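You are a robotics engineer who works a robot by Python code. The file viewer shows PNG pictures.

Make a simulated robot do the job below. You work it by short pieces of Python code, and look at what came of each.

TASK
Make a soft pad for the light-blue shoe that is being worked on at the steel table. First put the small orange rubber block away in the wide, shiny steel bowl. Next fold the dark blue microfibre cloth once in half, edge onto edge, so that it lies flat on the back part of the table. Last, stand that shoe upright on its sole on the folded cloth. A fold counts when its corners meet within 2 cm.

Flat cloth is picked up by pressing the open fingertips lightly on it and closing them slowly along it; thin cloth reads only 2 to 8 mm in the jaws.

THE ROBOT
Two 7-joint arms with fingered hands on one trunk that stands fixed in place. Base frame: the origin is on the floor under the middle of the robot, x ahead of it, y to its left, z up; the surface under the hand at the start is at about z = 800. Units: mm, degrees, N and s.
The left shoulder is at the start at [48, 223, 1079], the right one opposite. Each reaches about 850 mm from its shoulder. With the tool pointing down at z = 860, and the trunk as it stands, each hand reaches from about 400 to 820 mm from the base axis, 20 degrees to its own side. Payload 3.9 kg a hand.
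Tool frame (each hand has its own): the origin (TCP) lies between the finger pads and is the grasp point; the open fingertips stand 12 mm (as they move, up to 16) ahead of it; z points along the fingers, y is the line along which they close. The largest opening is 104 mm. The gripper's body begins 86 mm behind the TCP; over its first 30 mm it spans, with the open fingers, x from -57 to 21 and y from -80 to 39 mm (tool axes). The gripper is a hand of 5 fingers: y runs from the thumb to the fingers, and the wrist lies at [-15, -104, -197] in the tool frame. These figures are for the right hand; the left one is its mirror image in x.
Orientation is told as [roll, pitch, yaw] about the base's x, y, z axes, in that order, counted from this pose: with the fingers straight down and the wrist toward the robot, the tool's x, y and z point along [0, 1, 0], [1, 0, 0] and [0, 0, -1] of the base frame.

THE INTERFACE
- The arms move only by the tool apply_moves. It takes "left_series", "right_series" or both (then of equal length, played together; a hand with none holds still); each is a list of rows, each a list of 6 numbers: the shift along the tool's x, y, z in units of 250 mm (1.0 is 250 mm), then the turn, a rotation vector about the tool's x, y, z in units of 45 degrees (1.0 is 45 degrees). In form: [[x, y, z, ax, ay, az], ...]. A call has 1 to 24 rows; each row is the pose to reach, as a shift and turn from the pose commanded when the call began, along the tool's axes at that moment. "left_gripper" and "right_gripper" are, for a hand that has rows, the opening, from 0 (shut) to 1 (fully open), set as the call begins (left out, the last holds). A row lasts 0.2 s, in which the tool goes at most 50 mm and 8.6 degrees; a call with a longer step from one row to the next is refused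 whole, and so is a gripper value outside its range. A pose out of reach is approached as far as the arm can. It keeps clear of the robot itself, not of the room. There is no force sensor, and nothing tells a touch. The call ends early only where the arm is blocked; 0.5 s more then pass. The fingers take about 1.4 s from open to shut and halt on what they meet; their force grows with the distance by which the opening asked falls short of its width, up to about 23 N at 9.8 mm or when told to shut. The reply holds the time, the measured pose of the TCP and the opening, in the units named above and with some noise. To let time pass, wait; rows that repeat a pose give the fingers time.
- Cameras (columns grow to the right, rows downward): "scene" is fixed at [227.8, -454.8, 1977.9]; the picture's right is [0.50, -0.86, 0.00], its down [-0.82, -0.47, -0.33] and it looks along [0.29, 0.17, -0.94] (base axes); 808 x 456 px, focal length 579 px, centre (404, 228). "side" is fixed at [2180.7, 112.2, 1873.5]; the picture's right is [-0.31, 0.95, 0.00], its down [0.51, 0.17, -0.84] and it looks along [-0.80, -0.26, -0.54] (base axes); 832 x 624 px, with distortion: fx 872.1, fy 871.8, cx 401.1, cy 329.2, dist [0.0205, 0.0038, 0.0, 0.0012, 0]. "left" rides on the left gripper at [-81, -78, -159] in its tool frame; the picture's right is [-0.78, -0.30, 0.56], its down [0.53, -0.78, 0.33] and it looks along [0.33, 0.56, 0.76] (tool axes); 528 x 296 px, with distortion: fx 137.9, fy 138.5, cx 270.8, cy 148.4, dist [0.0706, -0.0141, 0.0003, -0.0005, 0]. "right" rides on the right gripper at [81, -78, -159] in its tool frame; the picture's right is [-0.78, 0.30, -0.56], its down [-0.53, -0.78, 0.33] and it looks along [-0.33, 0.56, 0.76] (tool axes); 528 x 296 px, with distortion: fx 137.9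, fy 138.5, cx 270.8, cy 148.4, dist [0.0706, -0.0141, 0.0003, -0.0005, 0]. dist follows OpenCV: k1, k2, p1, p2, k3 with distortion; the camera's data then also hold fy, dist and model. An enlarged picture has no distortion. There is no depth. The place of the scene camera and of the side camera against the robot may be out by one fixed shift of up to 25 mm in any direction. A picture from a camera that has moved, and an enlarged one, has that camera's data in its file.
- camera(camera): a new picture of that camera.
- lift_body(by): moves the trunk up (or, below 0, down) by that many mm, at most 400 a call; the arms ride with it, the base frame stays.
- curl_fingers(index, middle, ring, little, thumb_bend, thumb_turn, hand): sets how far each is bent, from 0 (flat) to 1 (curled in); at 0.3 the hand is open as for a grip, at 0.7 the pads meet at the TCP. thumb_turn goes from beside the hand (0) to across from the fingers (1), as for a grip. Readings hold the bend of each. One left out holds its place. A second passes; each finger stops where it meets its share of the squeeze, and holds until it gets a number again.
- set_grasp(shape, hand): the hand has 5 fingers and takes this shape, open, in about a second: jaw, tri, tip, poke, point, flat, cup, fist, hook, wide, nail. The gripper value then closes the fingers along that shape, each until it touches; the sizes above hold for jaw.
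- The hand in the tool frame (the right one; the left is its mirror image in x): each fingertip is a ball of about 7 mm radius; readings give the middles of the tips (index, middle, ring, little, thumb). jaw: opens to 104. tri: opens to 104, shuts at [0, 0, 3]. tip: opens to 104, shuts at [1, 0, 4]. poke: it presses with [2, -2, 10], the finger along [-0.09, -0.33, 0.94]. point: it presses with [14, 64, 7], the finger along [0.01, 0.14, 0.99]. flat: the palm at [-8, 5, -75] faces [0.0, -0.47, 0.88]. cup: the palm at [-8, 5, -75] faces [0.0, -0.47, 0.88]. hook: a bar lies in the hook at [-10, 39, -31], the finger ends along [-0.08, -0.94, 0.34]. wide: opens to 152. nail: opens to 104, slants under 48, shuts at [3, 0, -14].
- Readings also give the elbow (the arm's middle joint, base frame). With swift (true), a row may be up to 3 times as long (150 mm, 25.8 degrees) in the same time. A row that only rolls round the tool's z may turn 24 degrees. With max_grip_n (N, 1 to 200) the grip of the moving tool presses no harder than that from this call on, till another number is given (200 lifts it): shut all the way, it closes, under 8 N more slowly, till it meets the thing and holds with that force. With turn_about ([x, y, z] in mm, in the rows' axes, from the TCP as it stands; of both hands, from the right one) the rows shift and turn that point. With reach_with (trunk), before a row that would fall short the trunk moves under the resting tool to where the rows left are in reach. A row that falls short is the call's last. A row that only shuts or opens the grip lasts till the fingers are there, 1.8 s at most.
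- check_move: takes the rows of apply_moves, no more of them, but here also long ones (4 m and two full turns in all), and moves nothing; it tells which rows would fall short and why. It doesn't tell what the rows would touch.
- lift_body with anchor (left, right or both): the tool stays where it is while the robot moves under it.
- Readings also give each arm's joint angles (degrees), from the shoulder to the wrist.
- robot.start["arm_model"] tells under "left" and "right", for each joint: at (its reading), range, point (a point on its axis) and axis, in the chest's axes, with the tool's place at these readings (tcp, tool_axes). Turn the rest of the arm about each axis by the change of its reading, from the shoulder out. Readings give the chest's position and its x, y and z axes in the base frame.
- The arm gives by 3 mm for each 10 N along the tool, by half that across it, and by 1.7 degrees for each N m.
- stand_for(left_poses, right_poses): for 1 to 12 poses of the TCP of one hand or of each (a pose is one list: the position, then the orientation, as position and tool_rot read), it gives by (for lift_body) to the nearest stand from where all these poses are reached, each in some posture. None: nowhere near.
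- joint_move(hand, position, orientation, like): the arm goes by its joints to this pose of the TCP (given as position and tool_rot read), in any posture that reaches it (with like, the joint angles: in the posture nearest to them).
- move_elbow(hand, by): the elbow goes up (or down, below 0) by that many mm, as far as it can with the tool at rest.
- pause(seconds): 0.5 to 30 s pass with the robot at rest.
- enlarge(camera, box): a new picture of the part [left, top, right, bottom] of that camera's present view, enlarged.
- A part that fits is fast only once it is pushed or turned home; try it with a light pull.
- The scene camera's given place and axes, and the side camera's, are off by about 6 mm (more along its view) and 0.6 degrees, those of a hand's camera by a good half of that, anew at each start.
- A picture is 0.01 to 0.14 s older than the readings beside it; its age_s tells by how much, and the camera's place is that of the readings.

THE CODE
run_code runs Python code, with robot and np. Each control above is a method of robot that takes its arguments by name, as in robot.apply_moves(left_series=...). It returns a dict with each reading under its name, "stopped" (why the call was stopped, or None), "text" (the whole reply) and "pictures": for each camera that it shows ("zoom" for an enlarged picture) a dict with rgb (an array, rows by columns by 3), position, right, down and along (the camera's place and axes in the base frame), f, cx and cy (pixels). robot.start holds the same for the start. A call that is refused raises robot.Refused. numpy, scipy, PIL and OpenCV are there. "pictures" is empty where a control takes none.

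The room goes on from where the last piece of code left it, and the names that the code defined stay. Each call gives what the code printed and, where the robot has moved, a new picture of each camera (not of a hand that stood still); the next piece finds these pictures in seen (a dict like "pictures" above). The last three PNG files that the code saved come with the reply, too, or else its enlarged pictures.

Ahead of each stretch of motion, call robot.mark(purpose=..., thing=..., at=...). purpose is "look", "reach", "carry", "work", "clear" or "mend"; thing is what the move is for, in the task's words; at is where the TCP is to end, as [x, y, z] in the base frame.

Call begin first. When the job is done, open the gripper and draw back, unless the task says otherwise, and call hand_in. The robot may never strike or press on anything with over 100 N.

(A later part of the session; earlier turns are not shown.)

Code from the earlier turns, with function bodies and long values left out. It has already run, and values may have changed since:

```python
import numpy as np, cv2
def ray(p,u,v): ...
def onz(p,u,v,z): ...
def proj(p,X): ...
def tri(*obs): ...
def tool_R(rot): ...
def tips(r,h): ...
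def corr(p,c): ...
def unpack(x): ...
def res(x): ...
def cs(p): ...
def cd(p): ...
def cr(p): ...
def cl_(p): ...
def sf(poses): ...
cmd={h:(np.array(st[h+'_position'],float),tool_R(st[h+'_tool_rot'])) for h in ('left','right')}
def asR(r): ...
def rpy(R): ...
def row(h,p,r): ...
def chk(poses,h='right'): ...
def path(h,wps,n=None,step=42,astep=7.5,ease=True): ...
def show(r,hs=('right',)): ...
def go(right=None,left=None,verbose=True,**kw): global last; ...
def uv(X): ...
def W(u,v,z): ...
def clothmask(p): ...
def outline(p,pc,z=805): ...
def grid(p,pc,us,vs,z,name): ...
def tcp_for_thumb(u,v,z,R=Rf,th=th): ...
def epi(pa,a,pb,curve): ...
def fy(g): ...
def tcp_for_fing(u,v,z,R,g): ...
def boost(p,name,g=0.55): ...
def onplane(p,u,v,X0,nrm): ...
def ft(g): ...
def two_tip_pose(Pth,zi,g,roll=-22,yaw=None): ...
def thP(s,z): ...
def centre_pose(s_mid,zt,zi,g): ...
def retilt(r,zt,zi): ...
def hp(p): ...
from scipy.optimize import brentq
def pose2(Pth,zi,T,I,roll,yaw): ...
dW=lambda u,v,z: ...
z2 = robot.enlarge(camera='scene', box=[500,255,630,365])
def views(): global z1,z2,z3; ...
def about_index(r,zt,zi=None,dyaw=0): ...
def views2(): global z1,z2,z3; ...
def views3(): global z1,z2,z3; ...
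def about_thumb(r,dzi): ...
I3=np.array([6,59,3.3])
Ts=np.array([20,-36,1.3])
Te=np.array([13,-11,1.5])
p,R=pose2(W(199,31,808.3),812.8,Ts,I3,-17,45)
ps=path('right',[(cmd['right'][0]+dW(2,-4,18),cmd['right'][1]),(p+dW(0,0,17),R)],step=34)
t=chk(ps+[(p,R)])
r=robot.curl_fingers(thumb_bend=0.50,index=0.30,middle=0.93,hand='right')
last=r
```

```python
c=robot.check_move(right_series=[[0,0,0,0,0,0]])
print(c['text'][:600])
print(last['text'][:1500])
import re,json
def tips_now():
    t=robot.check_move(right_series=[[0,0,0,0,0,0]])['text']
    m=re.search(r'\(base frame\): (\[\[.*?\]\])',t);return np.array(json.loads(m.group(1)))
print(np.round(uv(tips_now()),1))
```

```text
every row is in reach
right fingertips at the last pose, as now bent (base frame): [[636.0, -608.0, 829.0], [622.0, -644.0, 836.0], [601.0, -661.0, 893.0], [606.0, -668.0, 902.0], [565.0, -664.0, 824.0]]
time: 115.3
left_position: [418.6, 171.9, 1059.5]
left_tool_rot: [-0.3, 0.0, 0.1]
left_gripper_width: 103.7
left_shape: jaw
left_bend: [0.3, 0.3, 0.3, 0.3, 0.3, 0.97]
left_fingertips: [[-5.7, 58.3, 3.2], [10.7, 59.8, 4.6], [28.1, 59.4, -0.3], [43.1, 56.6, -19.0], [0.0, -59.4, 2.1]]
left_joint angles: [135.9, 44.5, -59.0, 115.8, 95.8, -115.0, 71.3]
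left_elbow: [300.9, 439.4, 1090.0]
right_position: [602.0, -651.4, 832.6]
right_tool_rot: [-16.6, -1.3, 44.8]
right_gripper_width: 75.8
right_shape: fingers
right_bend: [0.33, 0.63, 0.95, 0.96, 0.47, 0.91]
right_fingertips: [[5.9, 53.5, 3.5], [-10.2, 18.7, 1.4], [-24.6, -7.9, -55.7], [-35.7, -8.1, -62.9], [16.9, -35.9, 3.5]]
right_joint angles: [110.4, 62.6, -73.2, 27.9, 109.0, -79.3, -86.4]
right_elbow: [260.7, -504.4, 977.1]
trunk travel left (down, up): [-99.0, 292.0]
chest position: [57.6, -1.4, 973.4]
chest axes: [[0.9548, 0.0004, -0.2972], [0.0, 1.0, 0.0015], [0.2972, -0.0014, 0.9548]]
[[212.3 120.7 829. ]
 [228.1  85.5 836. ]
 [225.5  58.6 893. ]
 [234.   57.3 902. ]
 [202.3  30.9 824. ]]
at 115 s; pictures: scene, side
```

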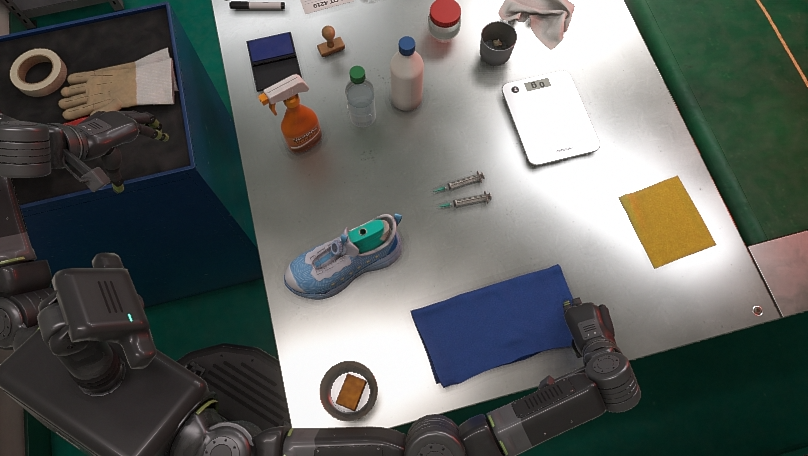

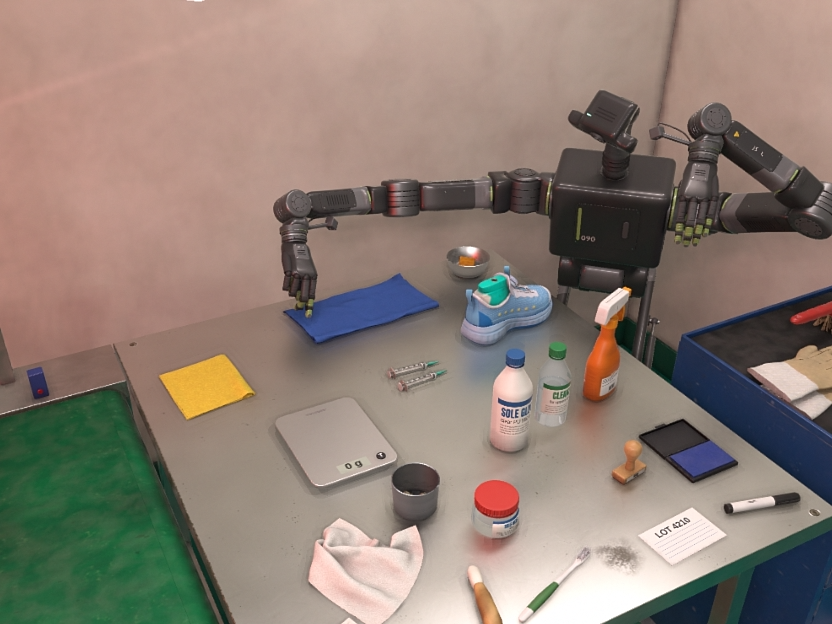

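```python
r=robot.curl_fingers(middle=0.95,hand='right');last=r
print(r['right_bend'],r['right_fingertips']);print(np.round(uv(tips(r,'right')),1))
print(np.round(uv(tips_now()),1))
z1 = robot.enlarge(camera='side', box=[270,275,345,332])
z3 = robot.enlarge(camera='right', box=[205,105,345,215])
boost(z1['pictures']['zoom'],'a.png'); boost(z3['pictures']['zoom'],'c.png')
```

```text
[0.33, 0.87, 0.95, 0.96, 0.47, 0.92] [[5.9, 53.5, 3.5], [-9.3, -18.4, -30.5], [-24.6, -7.9, -55.7], [-35.7, -8.1, -62.9], [16.2, -34.9, 2.6]]
[[214.4 119.5 828.8]
 [219.6  46.8 864.1]
 [227.   56.7 892.8]
 [235.6  56.3 902.9]
 [204.7  31.1 824.7]]
[[212.3 120.7 829. ]
 [217.8  47.9 864. ]
 [225.5  58.6 893. ]
 [234.   57.3 902. ]
 [203.   31.6 824. ]]
at 117 s; pictures: scene, side, a.png, c.png
```

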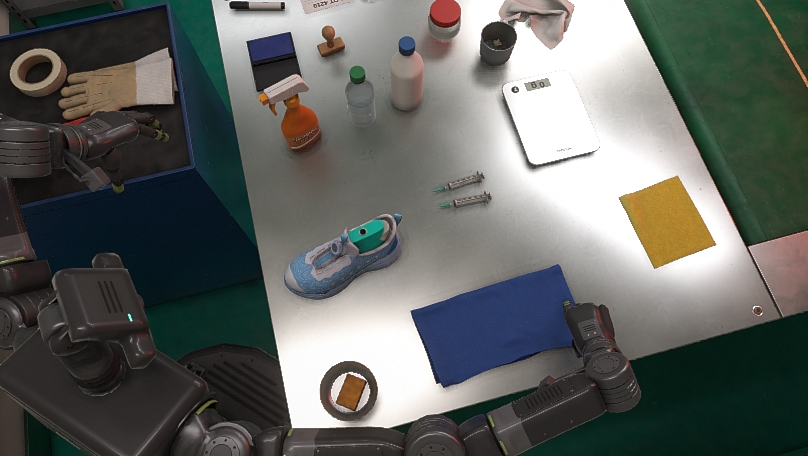

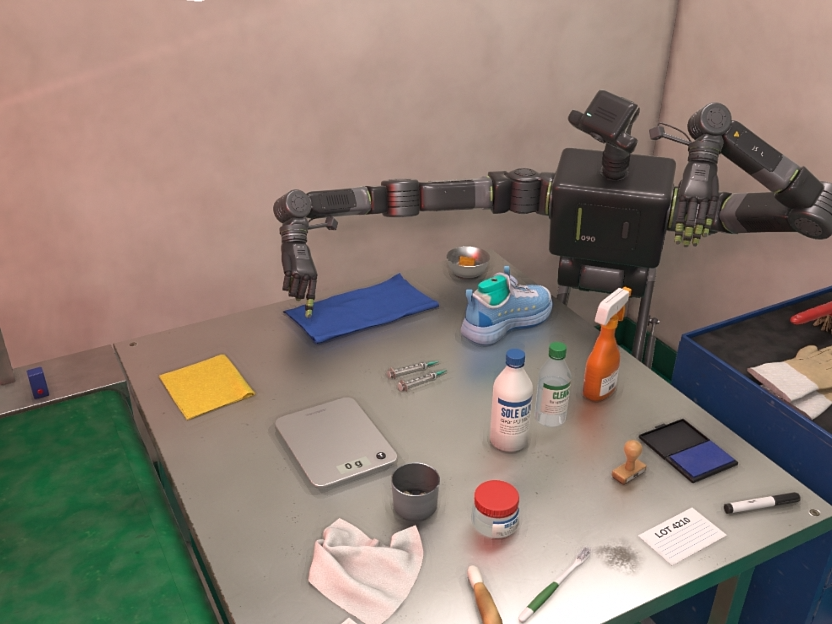

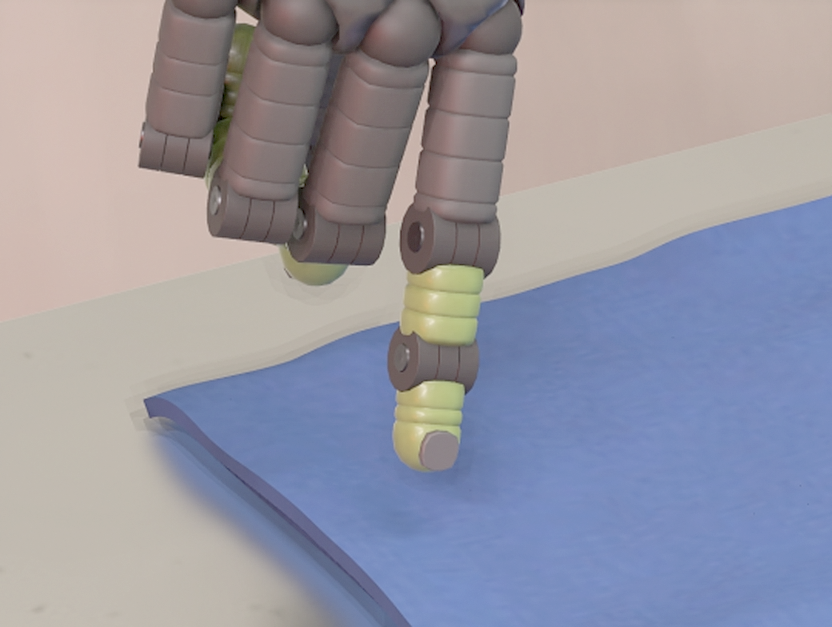

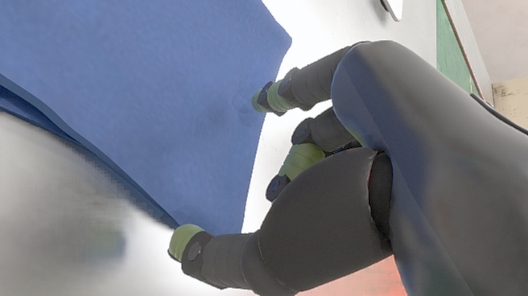

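```python
F=np.array(last['right_fingertips'])
p,R=pose2(W(200,31.5,808.4),812.6,F[4],F[0],-17,45)
print(np.round(p,1),np.round(rpy(R),1))
ps=path('right',[(p,R)],n=2)
robot.mark(purpose='work',thing='far corner of the dark blue cloth (line the edges up)',at=[float(x) for x in p])
r=go(right=ps)
print(np.round(uv(tips(r,'right')),1))
r=robot.curl_fingers(thumb_bend=0.66,hand='right');last=r
print(r['right_bend'],r['right_fingertips']);print(np.round(uv(tips(r,'right')),1))
views2()
```

```text
[ 598.8 -647.7  816.4] [-17.   -1.3  45. ]
t 117.6 stopped None
right pos [598.3, -648.3, 817.8] rot [-16.7, -1.5, 44.8] w 75.3 | cmd [ 598.78 -647.74  816.43] [-17.    -1.33  45.  ]
  bend [0.32, 0.92, 0.95, 0.96, 0.47, 0.92] joints [106.8, 64.8, -72.2, 32.2, 110.4, -76.9, -85.3] elbow [254.7, -509.6, 966.7]
[[210.3 120.9 814.4]
 [210.6  48.2 860.4]
 [222.1  56.2 878. ]
 [230.7  55.7 888.1]
 [199.9  30.8 809.7]]
[0.32, 0.95, 0.95, 0.96, 0.67, 0.91] [[5.2, 55.2, 3.5], [-8.9, -12.1, -50.1], [-24.6, -7.9, -55.7], [-35.7, -8.1, -62.9], [16.0, -12.6, 2.1]]
[[210.  121.2 814.3]
 [208.5  52.4 867.9]
 [221.9  56.4 877.9]
 [230.5  56.  887.9]
 [199.6  53.4 810.8]]
at 120 s; pictures: scene, right, side, a.png, b.png, c.png
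```

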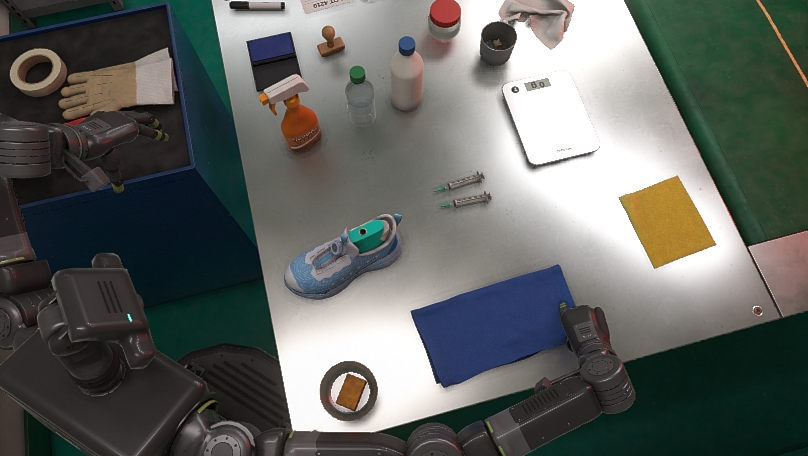

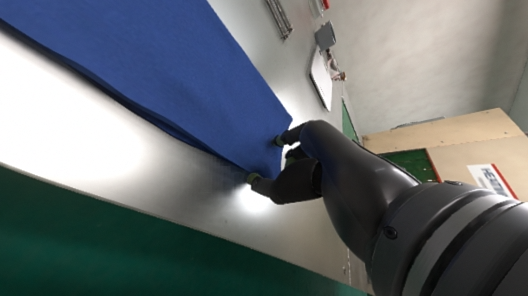

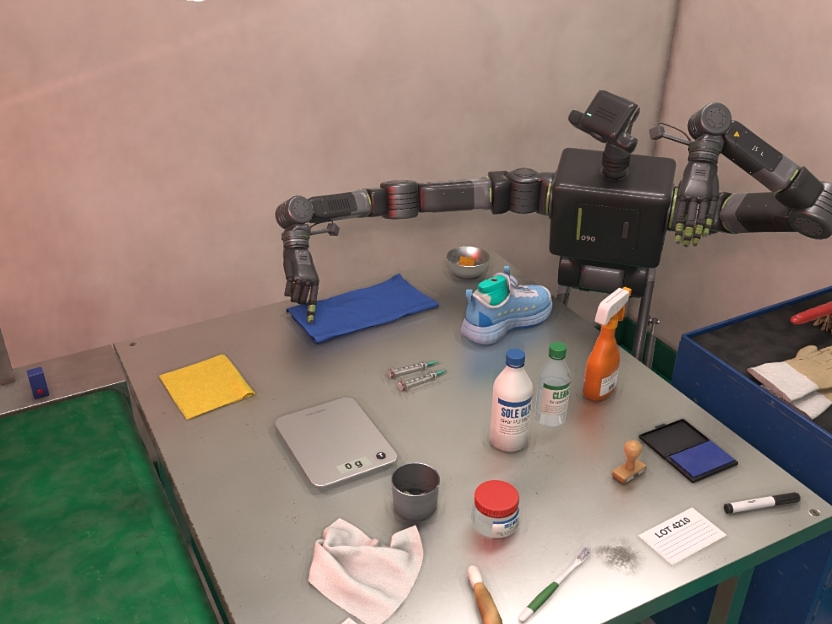

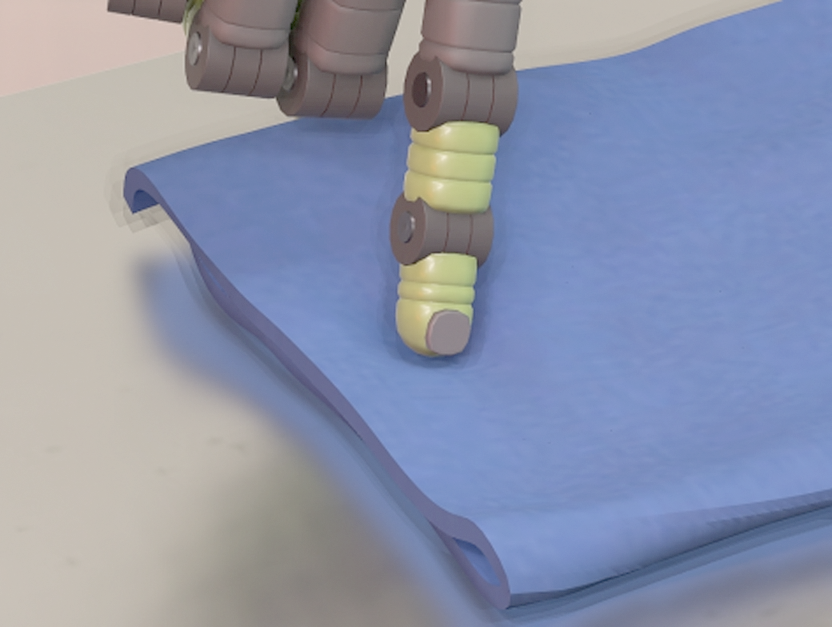

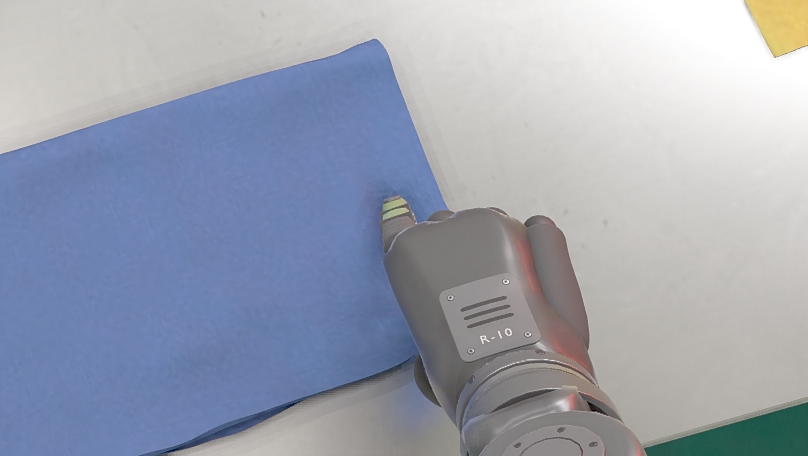

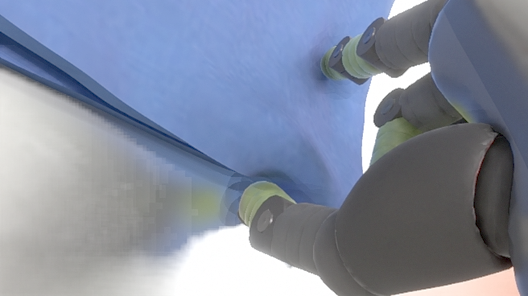

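```python
za = robot.enlarge(camera='side', box=[280,303,312,327])
zb = robot.enlarge(camera='right', box=[225,150,300,205])
boost(za['pictures']['zoom'],'a.png',0.45); boost(zb['pictures']['zoom'],'b.png',0.45)
pd=cd(z1['pictures']['zoom'])
for nm,(a,b),zs in [('top corner',(131,212),(803,806,809,812)),('peak',(133,168),(815,819,823)),('low edge',(215,303),(800.3,803)),('low up',(192,255),(804,808,812))]:
    for z in zs: print(nm,np.round(uv(onz(pd,a,b,z)),1))
ps_=cs(z2['pictures']['zoom'])
for (a,b) in [(412,357),(380,373),(340,387),(300,400),(378,42)]:
    print((a,b),np.round(uv(onz(ps_,a,b,803)),1))
```

```text
top corner [[241.   40.9 803. ]]
top corner [[242.5  45.7 806. ]]
top corner [[244.1  50.5 809. ]]
top corner [[245.7  55.2 812. ]]
peak [[241.2  45.1 815. ]]
peak [[243.3  51.5 819. ]]
peak [[245.4  57.9 823. ]]
low edge [[237.3  74.8 800.3]]
low edge [[238.7  79.  803. ]]
low up [[236.9  62.5 804. ]]
low up [[239.   68.7 808. ]]
low up [[241.1  75.  812. ]]
(412, 357) [[196.8  50.3 803. ]]
(380, 373) [[179.2  46.9 803. ]]
(340, 387) [[158.2  45.4 803. ]]
(300, 400) [[137.5  44.4 803. ]]
(378, 42) [[234.5 204.6 803. ]]
at 120 s; pictures: a.png, b.png
```

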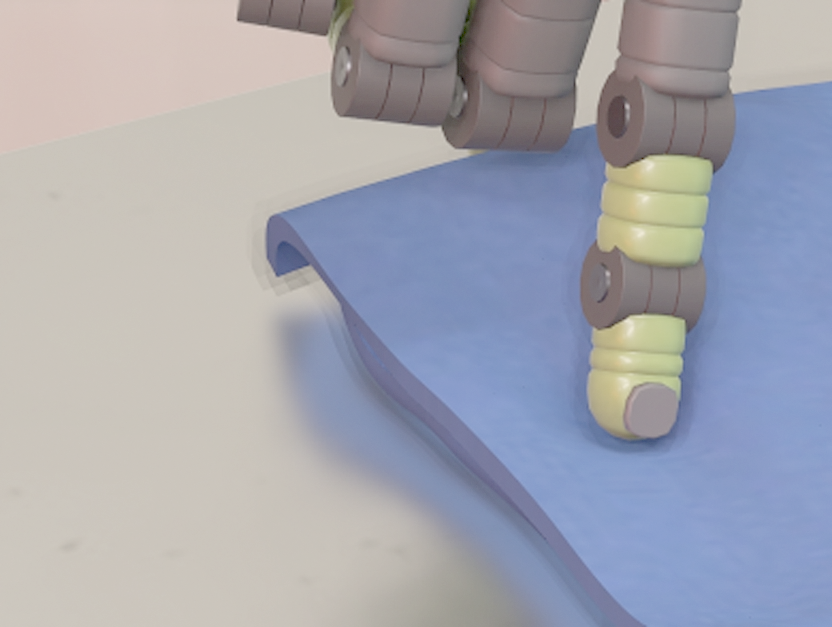

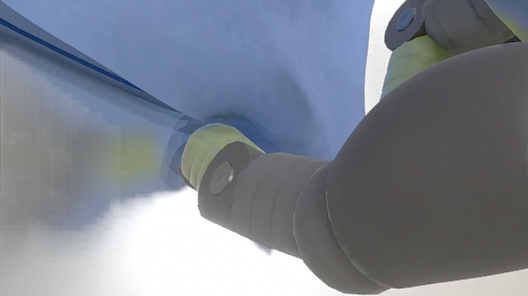

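```python
robot.mark(purpose='mend',thing='far corner of the dark blue cloth (line the edges up)',at=[603,-650,816])
r=robot.curl_fingers(thumb_bend=0.46,thumb_turn=0.96,hand='right');last=r
print(r['right_bend'],r['right_fingertips']);print(np.round(uv(tips(r,'right')),1))
views2()
```

```text
[0.32, 0.95, 0.95, 0.96, 0.45, 0.96] [[5.2, 55.2, 3.5], [-8.9, -12.1, -50.1], [-24.6, -7.9, -55.7], [-35.7, -8.1, -62.9], [6.0, -40.3, 3.1]]
[[210.6 120.  814.5]
 [209.1  51.3 868.1]
 [222.5  55.3 878.1]
 [231.1  54.9 888.1]
 [210.1  24.6 812.2]]
at 121 s; pictures: scene, right, side, a.png, b.png, c.png
```

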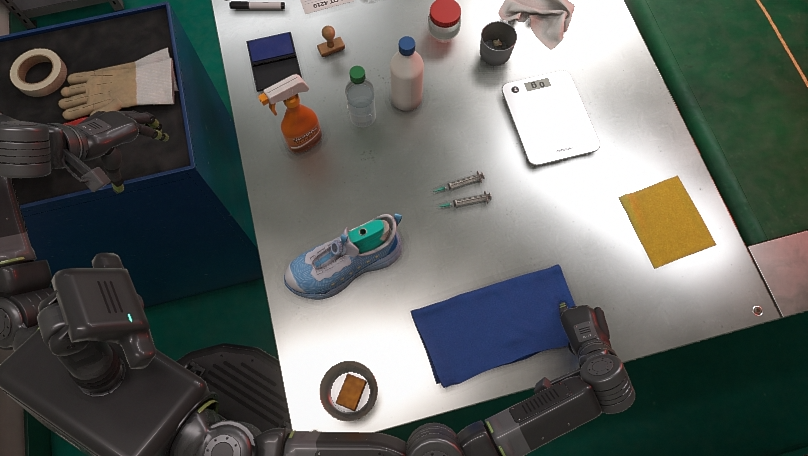

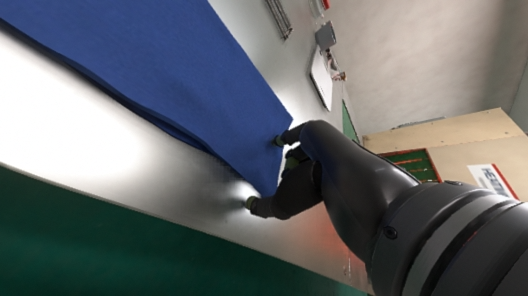

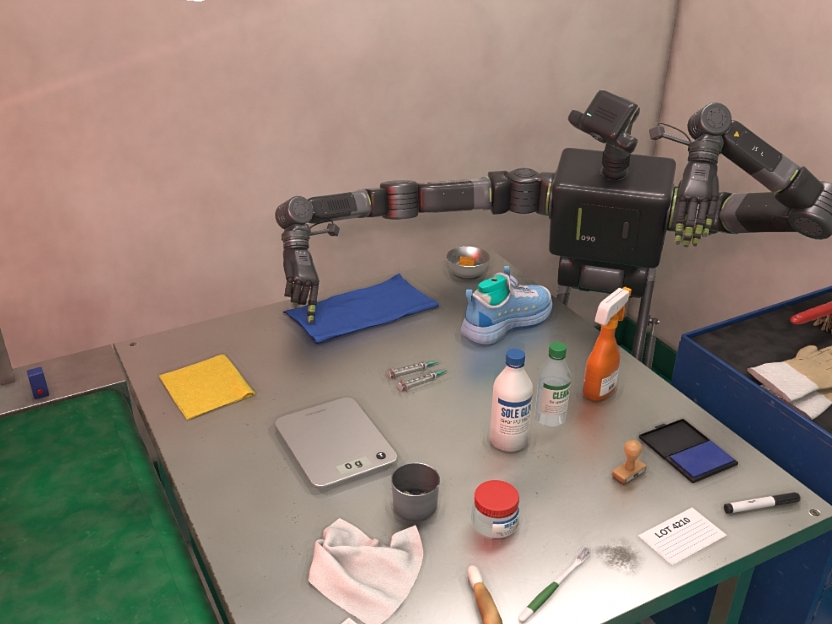

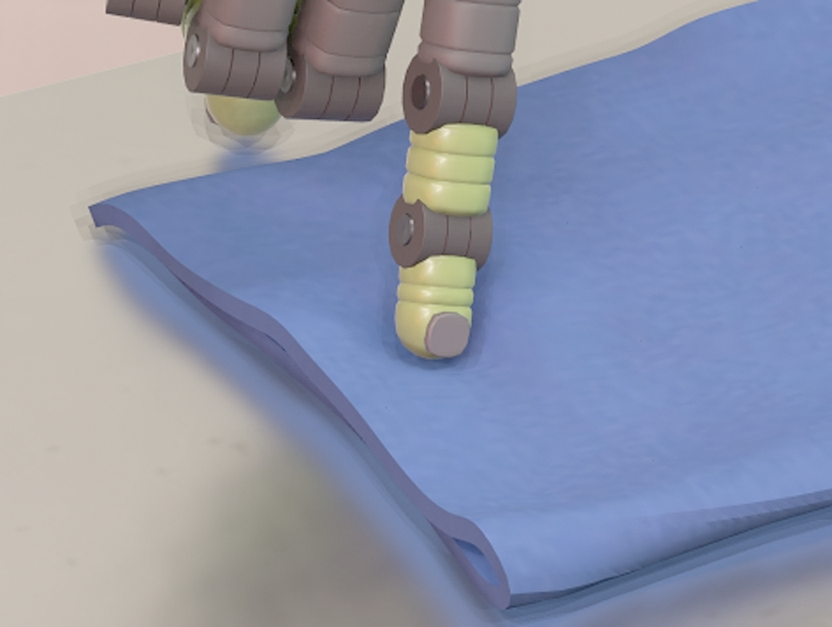

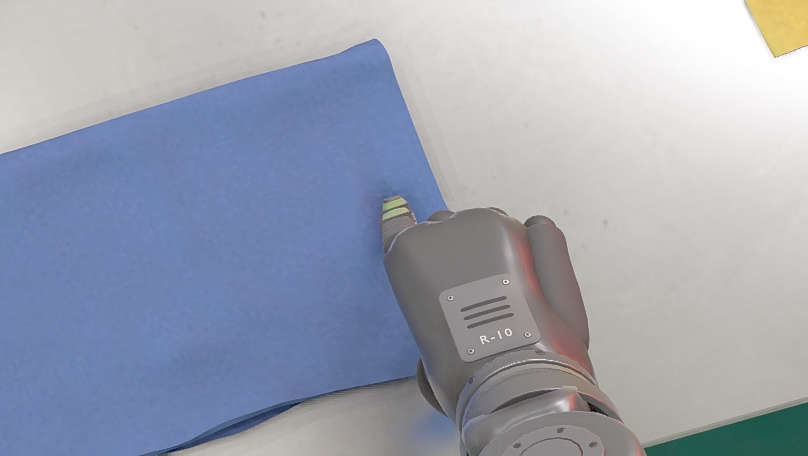

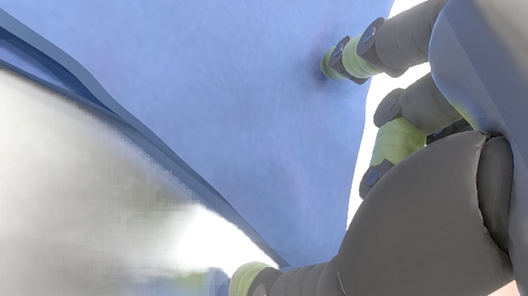

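```python
def about_index2(r,dzt,dyaw=0,droll=0,dzi=0):
    F=np.array(r['right_fingertips']);I,T=F[0],F[4]
    p,R=cmd['right'];e=rpy(R);Pi=p+R@I+[0,0,dzi];d0=(R@(T-I))[2]
    pit=brentq(lambda q:(tool_R([e[0]+droll,q,e[2]+dyaw])@(T-I))[2]-d0-dzt+dzi,-35,35)
    R2=tool_R([e[0]+droll,pit,e[2]+dyaw]);return Pi-R2@I,R2
p,R=about_index2(last,-5.3,dyaw=3.5,droll=-2)
ps=path('right',[(p,R)],n=2)
t=chk(ps);print(np.round(p,1),np.round(rpy(R),1),t[:200])
assert t.startswith('every')
r=go(right=ps)
print(np.round(uv(tips(r,'right')),1))
r=robot.curl_fingers(thumb_bend=0.56,thumb_turn=0.945,hand='right');last=r
print(r['right_bend'],r['right_fingertips']);print(np.round(uv(tips(r,'right')),1))
views2()
```

```text
[ 601.2 -649.9  813.5] [-19.   -4.5  48.5] every row is in reach
right fingertips at the last pose, as now bent (base frame): [[634.0, -606.0, 812.0], [585.0, -657.0, 862.0], [597.0, -663.0, 872.0], [602.0, -669.0, 883.0], [571.0, -676.0, 805.
t 122.0 stopped None
right pos [599.1, -649.9, 816.4] rot [-18.8, -4.0, 48.1] w 80.2 | cmd [ 601.19 -649.86  813.51] [-19.    -4.49  48.5 ]
  bend [0.32, 0.95, 0.95, 0.96, 0.45, 0.96] joints [105.5, 64.2, -70.0, 29.2, 113.2, -77.6, -91.8] elbow [253.7, -509.2, 963.9]
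[[209.  120.1 815.3]
 [209.5  49.  865.7]
 [222.3  53.3 876.4]
 [230.5  52.9 886.7]
 [214.   25.  808.7]]
[0.32, 0.95, 0.95, 0.96, 0.47, 0.95] [[5.2, 55.2, 3.5], [-8.9, -12.1, -50.1], [-24.6, -7.9, -55.7], [-35.7, -8.1, -62.9], [10.2, -31.1, 3.7]]
[[209.6 119.5 816.8]
 [210.   48.5 867.4]
 [222.8  52.9 878.1]
 [231.   52.5 888.5]
 [210.6  33.4 809.2]]
at 123 s; pictures: scene, right, side, a.png, b.png, c.png
```

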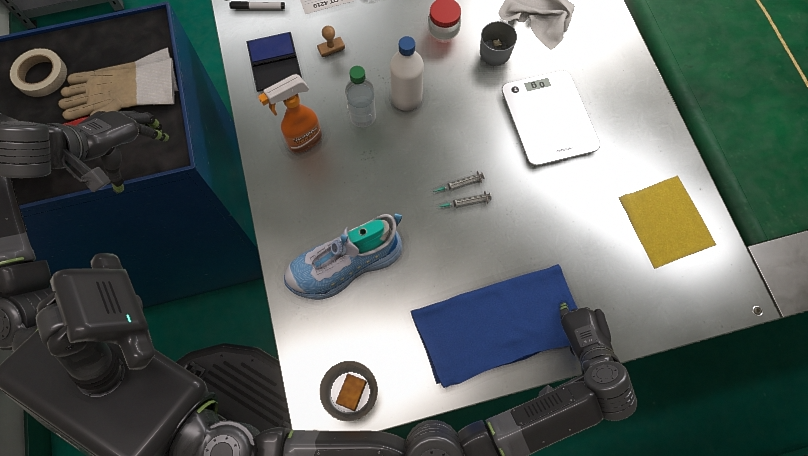

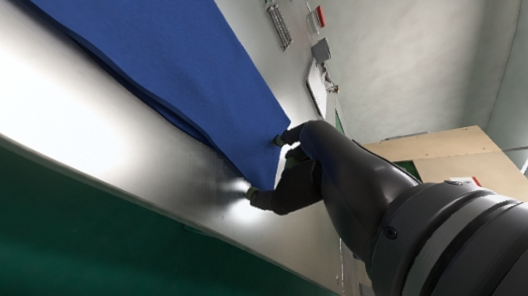

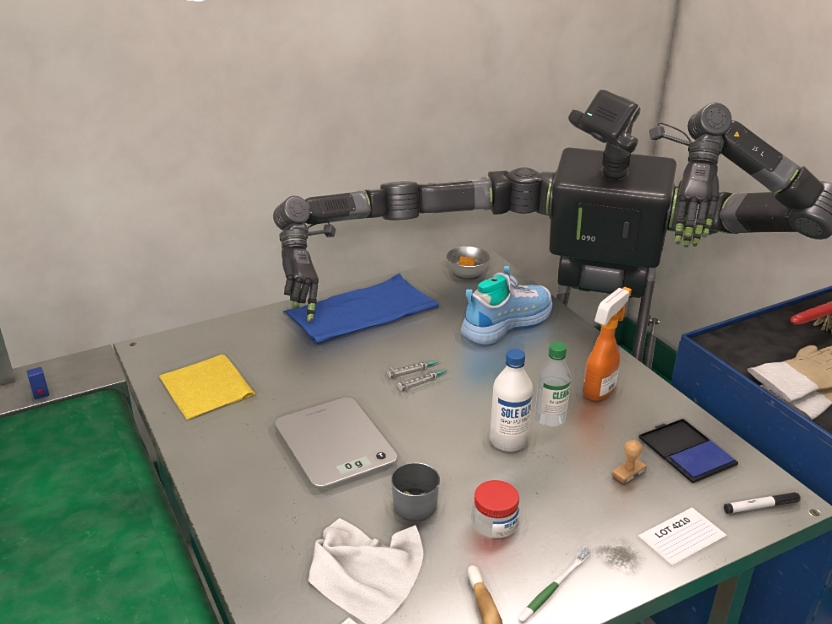

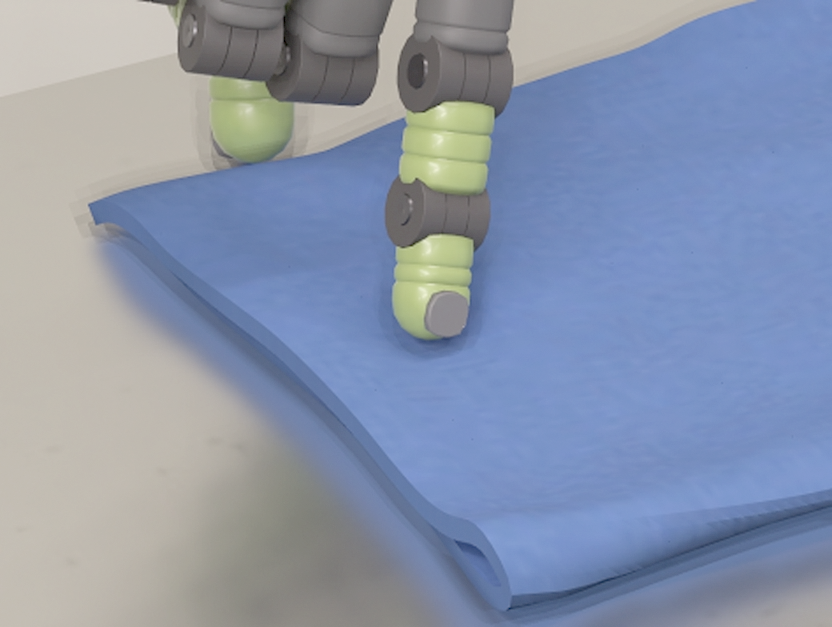

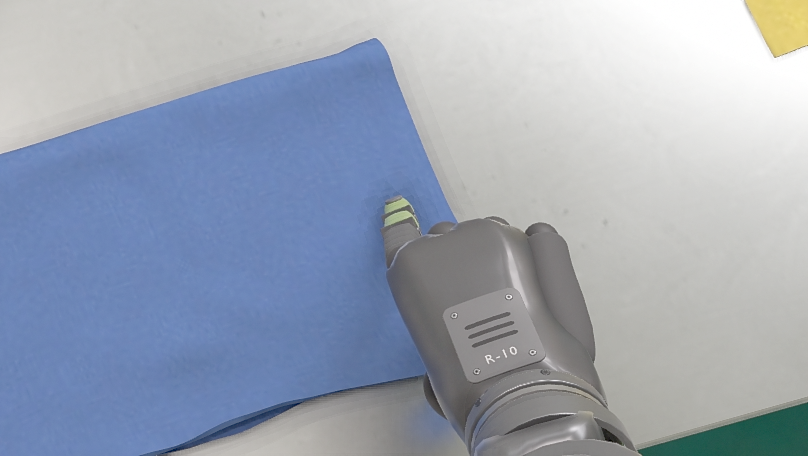

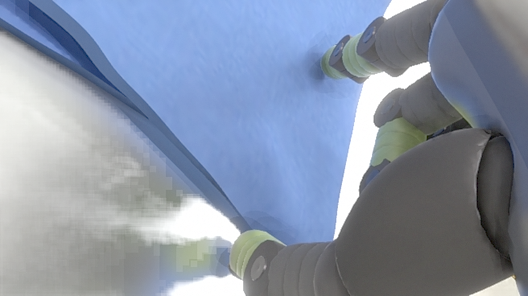

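```python
F=np.array(last['right_fingertips']);p0,R0=cmd['right'];print('cmd tips',np.round(uv(np.array([p0+R0@F[0],p0+R0@F[4]])),1))
p,R=about_index2(last,+2.8,dzi=-0.4)
r=go(right=[(p,R)])
print(np.round(uv(tips(r,'right')),1))
r=robot.curl_fingers(thumb_bend=0.59,hand='right');last=r
print(r['right_bend'],r['right_fingertips']);print(np.round(uv(tips(r,'right')),1))
views2()
```

```text
cmd tips [[210.1 121.6 812.8]
 [211.3  35.6 804.3]]
t 123.7 stopped None
right pos [599.7, -649.8, 817.2] rot [-18.6, -2.3, 48.4] w 65.8 | cmd [ 601.24 -649.81  815.17] [-19.    -2.36  48.5 ]
  bend [0.32, 0.95, 0.95, 0.96, 0.5, 0.94] joints [106.8, 63.4, -70.8, 28.3, 111.3, -78.6, -91.8] elbow [257.8, -505.3, 966.7]
[[207.7 121.7 813.8]
 [210.   51.  867. ]
 [222.8  55.6 877.5]
 [231.   55.6 887.8]
 [206.   40.6 808.9]]
[0.31, 0.95, 0.95, 0.96, 0.5, 1.0] [[6.1, 55.5, 3.6], [-8.9, -12.1, -50.1], [-24.6, -7.9, -55.7], [-35.7, -8.1, -62.9], [2.0, -26.3, 2.4]]
[[209.5 122.1 812.5]
 [211.2  52.  865. ]
 [224.   56.6 875.5]
 [232.2  56.5 885.9]
 [218.5  40.7 811.2]]
at 126 s; pictures: scene, right, side, a.png, b.png, c.png
```

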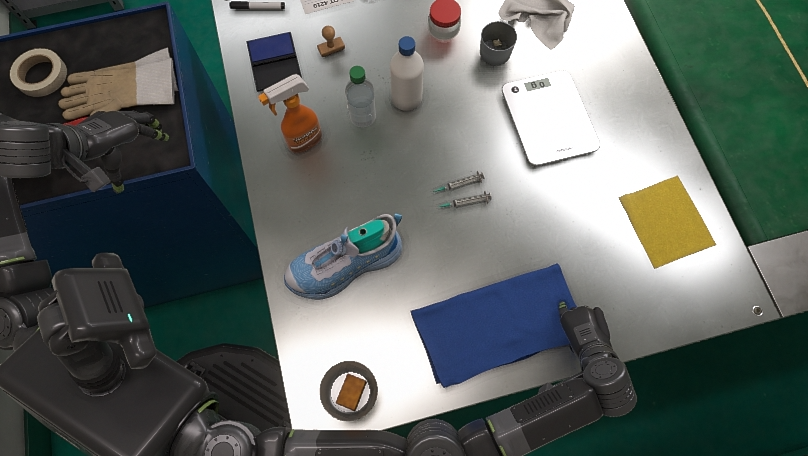

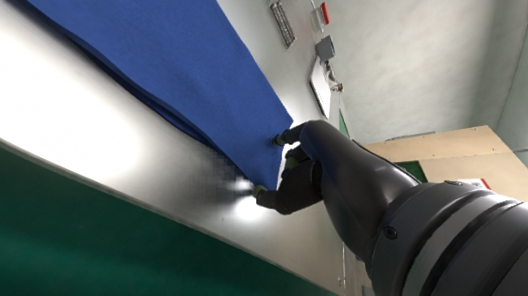

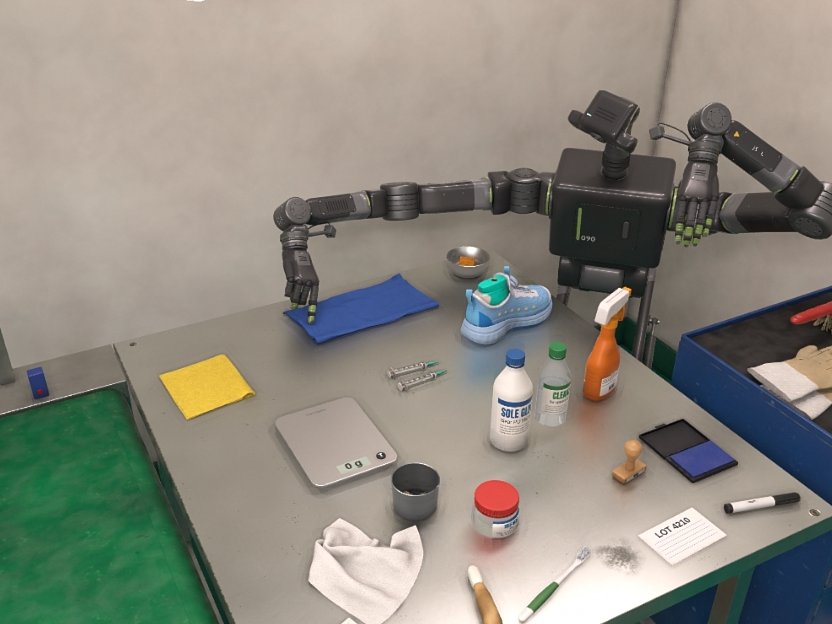

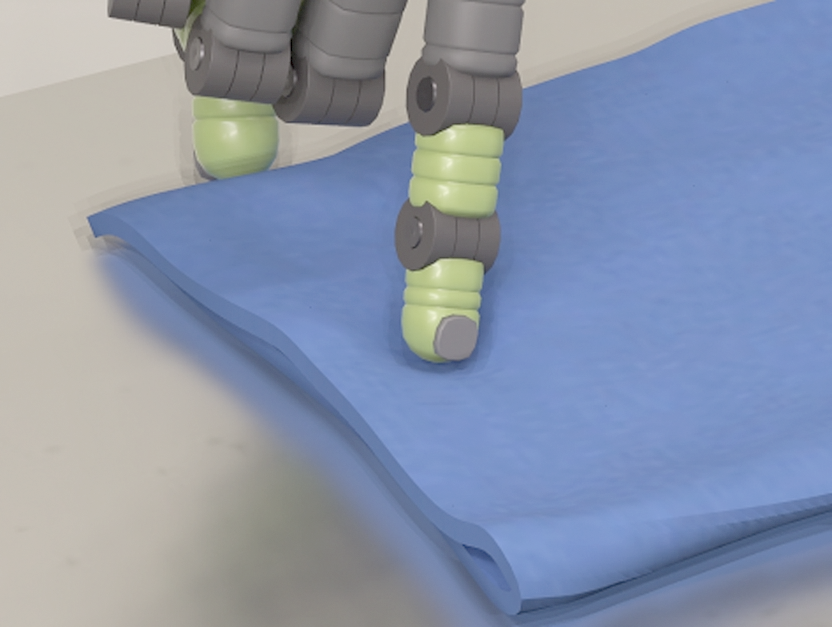

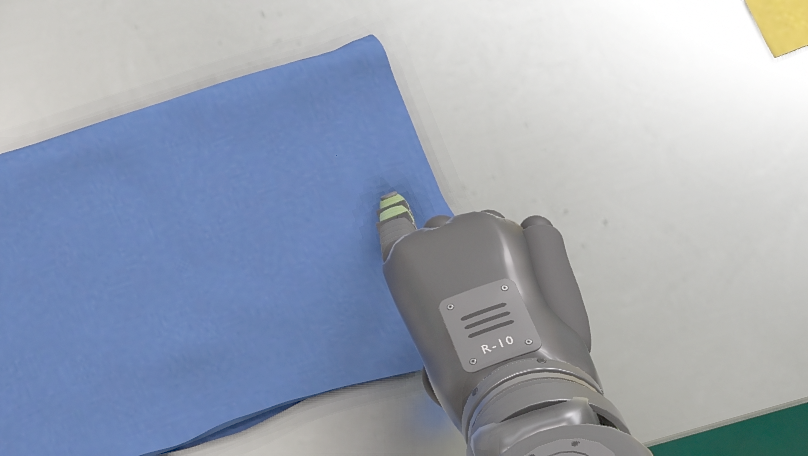

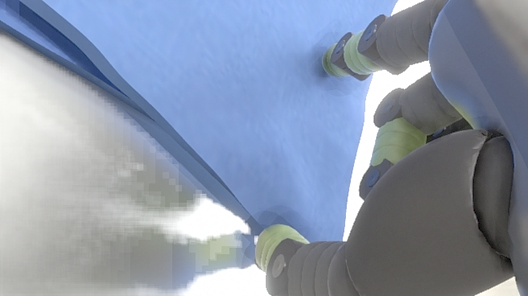

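```python
p0,R0=cmd['right']
F=np.array(last['right_fingertips'])
Tn=np.array([16,-22,2.4]);In=np.array([6,62,2.6])
pn,Rn=pose2(W(207,30,807.0),812.6,Tn,In,-18,46)
print(np.round(pn,1),np.round(rpy(Rn),1),[np.round(uv(pn+Rn@np.array(x)),1) for x in (Tn,In,[-10,7,4],[-10,59,4])])
ps=path('right',[(p0+dW(0,-3,8),R0),(pn+dW(0,0,10),Rn)],n=3)
t=chk(ps+[(pn,Rn)]);print(t[:200]);assert t.startswith('every')
r=go(right=ps)
r=robot.curl_fingers(thumb_bend=0.58,thumb_turn=0.91,index=0.26,hand='right');last=r
print(r['right_bend'],r['right_fingertips']);print(np.round(uv(tips(r,'right')),1))
views2()
```

```text
[ 593.2 -662.3  814.9] [-18.   -1.8  46. ] [array([[207.,  30., 807.]]), array([[214.5, 114.1, 812.6]]), array([[231.5,  59.4, 814.4]]), array([[230.2, 111.4, 816.1]])]
every row is in reach
right fingertips at the last pose, as now bent (base frame): [[628.0, -619.0, 812.0], [578.0, -667.0, 864.0], [592.0, -674.0, 874.0], [597.0, -680.0, 884.0], [574.0, -680.0, 810.
t 126.9 stopped None
right pos [593.0, -663.0, 825.0] rot [-17.7, -2.2, 46.1] w 67.3 | cmd [ 593.18 -662.32  824.93] [-18.    -1.84  46.  ]
  bend [0.31, 0.95, 0.95, 0.96, 0.5, 1.0] joints [108.8, 62.9, -70.8, 25.2, 109.5, -79.9, -91.0] elbow [260.2, -506.6, 970.8]
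[0.26, 0.95, 0.95, 0.96, 0.49, 0.95] [[6.6, 65.6, 0.3], [-8.9, -12.1, -50.1], [-24.6, -7.9, -55.7], [-35.7, -8.1, -62.9], [12.1, -27.0, 3.2]]
[[213.3 117.2 825.1]
 [214.9  37.6 874.8]
 [228.1  41.8 885.1]
 [236.4  41.4 895.3]
 [211.4  24.8 817.1]]
at 128 s; pictures: scene, right, side, a.png, b.png, c.png
```

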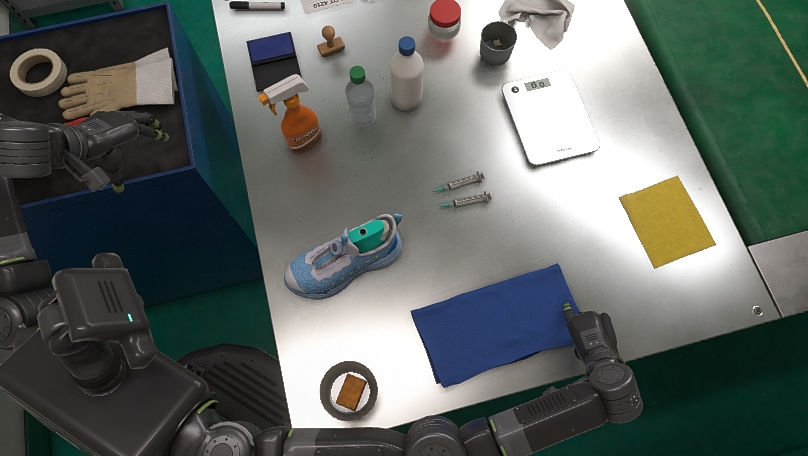

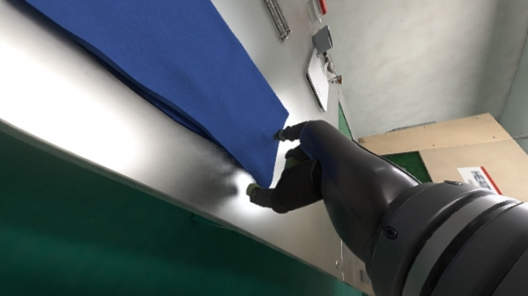

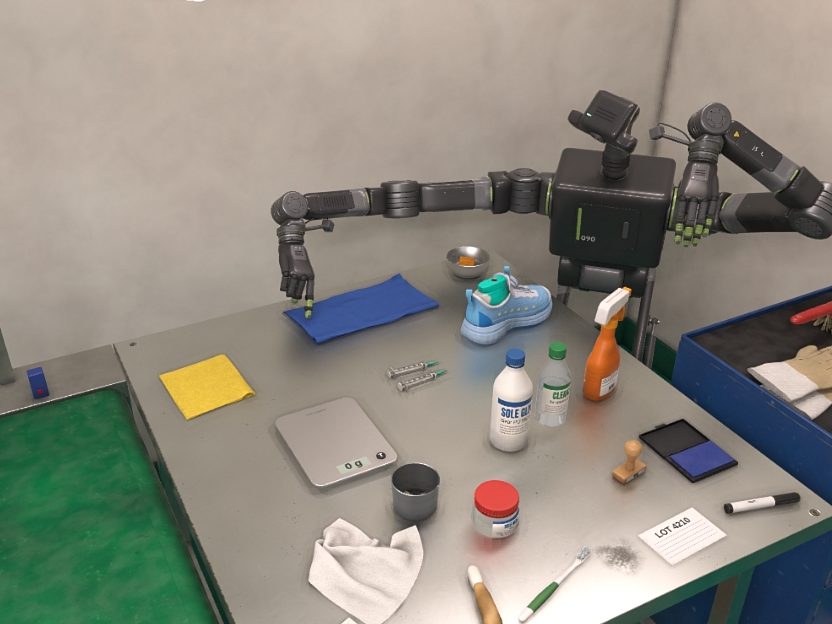

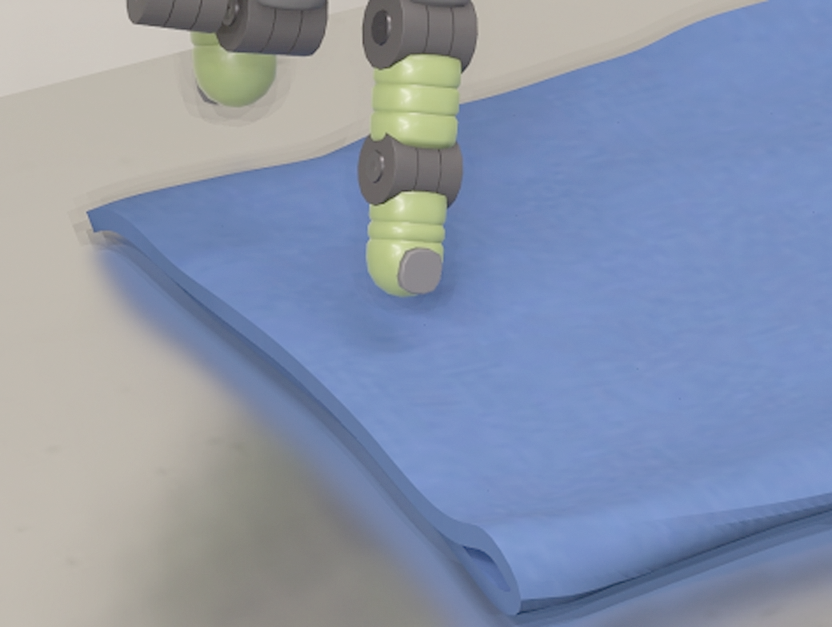

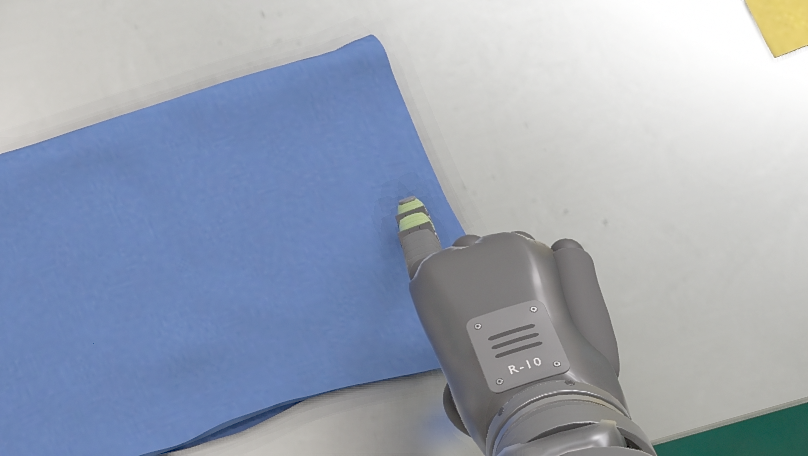

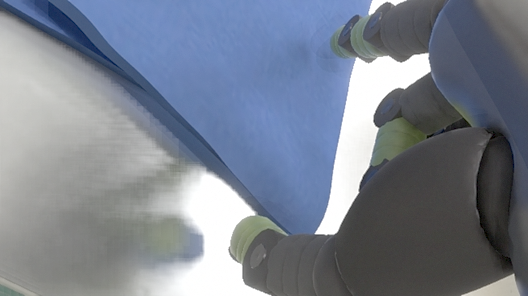

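```python
ps_=cs(z2['pictures']['zoom'])
for (a,b) in [(440,372),(410,376),(380,381),(350,387)]:
    print((a,b),np.round(uv(onz(ps_,a,b,804)),1))
F=np.array(last['right_fingertips'])
pn,Rn=pose2(W(211,33,806.6),815.0,F[4],F[0],-18,46.5)
print(np.round(pn,1),np.round(rpy(Rn),1),[np.round(uv(pn+Rn@np.array(x)),1) for x in (F[4],F[0],[6,52,3.6],[-10,7,4],[-10,59,4])])
ps=path('right',[(pn+dW(0,-2,2),Rn),(pn,Rn)],n=2)
t=chk(ps);print(t[:200]);assert t.startswith('every')
robot.mark(purpose='work',thing='far corner of the dark blue cloth (line the edges up)',at=[float(x) for x in pn])
r=go(right=ps)
print(np.round(uv(tips(r,'right')),1))
r=robot.curl_fingers(index=0.37,hand='right');last=r
print(r['right_bend'],r['right_fingertips']);print(np.round(uv(tips(r,'right')),1))
views2()
```

```text
(440, 372) [[207.1  40.  804. ]]
(410, 376) [[192.4  41.9 804. ]]
(380, 381) [[177.6  43.2 804. ]]
(350, 387) [[162.6  44.1 804. ]]
[ 598.6 -656.5  814.5] [-18.   -2.4  46.5] [array([[211. ,  33. , 806.6]]), array([[212.2, 125.4, 815. ]]), array([[214.2, 112. , 811.5]]), array([[231.1,  67.4, 814.1]]), array([[229.3, 119.3, 816.3]])]
every row is in reach
right fingertips at the last pose, as now bent (base frame): [[638.0, -605.0, 815.0], [584.0, -662.0, 864.0], [597.0, -668.0, 874.0], [602.0, -675.0, 884.0], [572.0, -669.0, 806.
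t 128.7 stopped None
right pos [597.3, -654.8, 816.8] rot [-17.9, -2.4, 46.5] w 78.5 | cmd [ 598.6  -656.55  814.53] [-18.    -2.44  46.5 ]
  bend [0.26, 0.95, 0.95, 0.96, 0.48, 0.95] joints [106.8, 62.9, -70.1, 26.5, 110.4, -78.7, -91.0] elbow [258.7, -507.5, 967.1]
[[210.  125.7 817.2]
 [212.   45.9 866.7]
 [225.1  50.1 877. ]
 [233.5  49.8 887.2]
 [210.2  31.5 810.2]]
[0.37, 0.95, 0.95, 0.96, 0.49, 0.94] [[6.0, 51.0, 4.2], [-8.9, -12.1, -50.1], [-24.6, -7.9, -55.7], [-35.7, -8.1, -62.9], [15.1, -27.0, 2.6]]
[[213.6 110.9 814.2]
 [213.5  45.6 868. ]
 [226.6  49.9 878.3]
 [234.9  49.7 888.6]
 [207.5  32.7 809.9]]
at 130 s; pictures: scene, right, side, a.png, b.png, c.png
```

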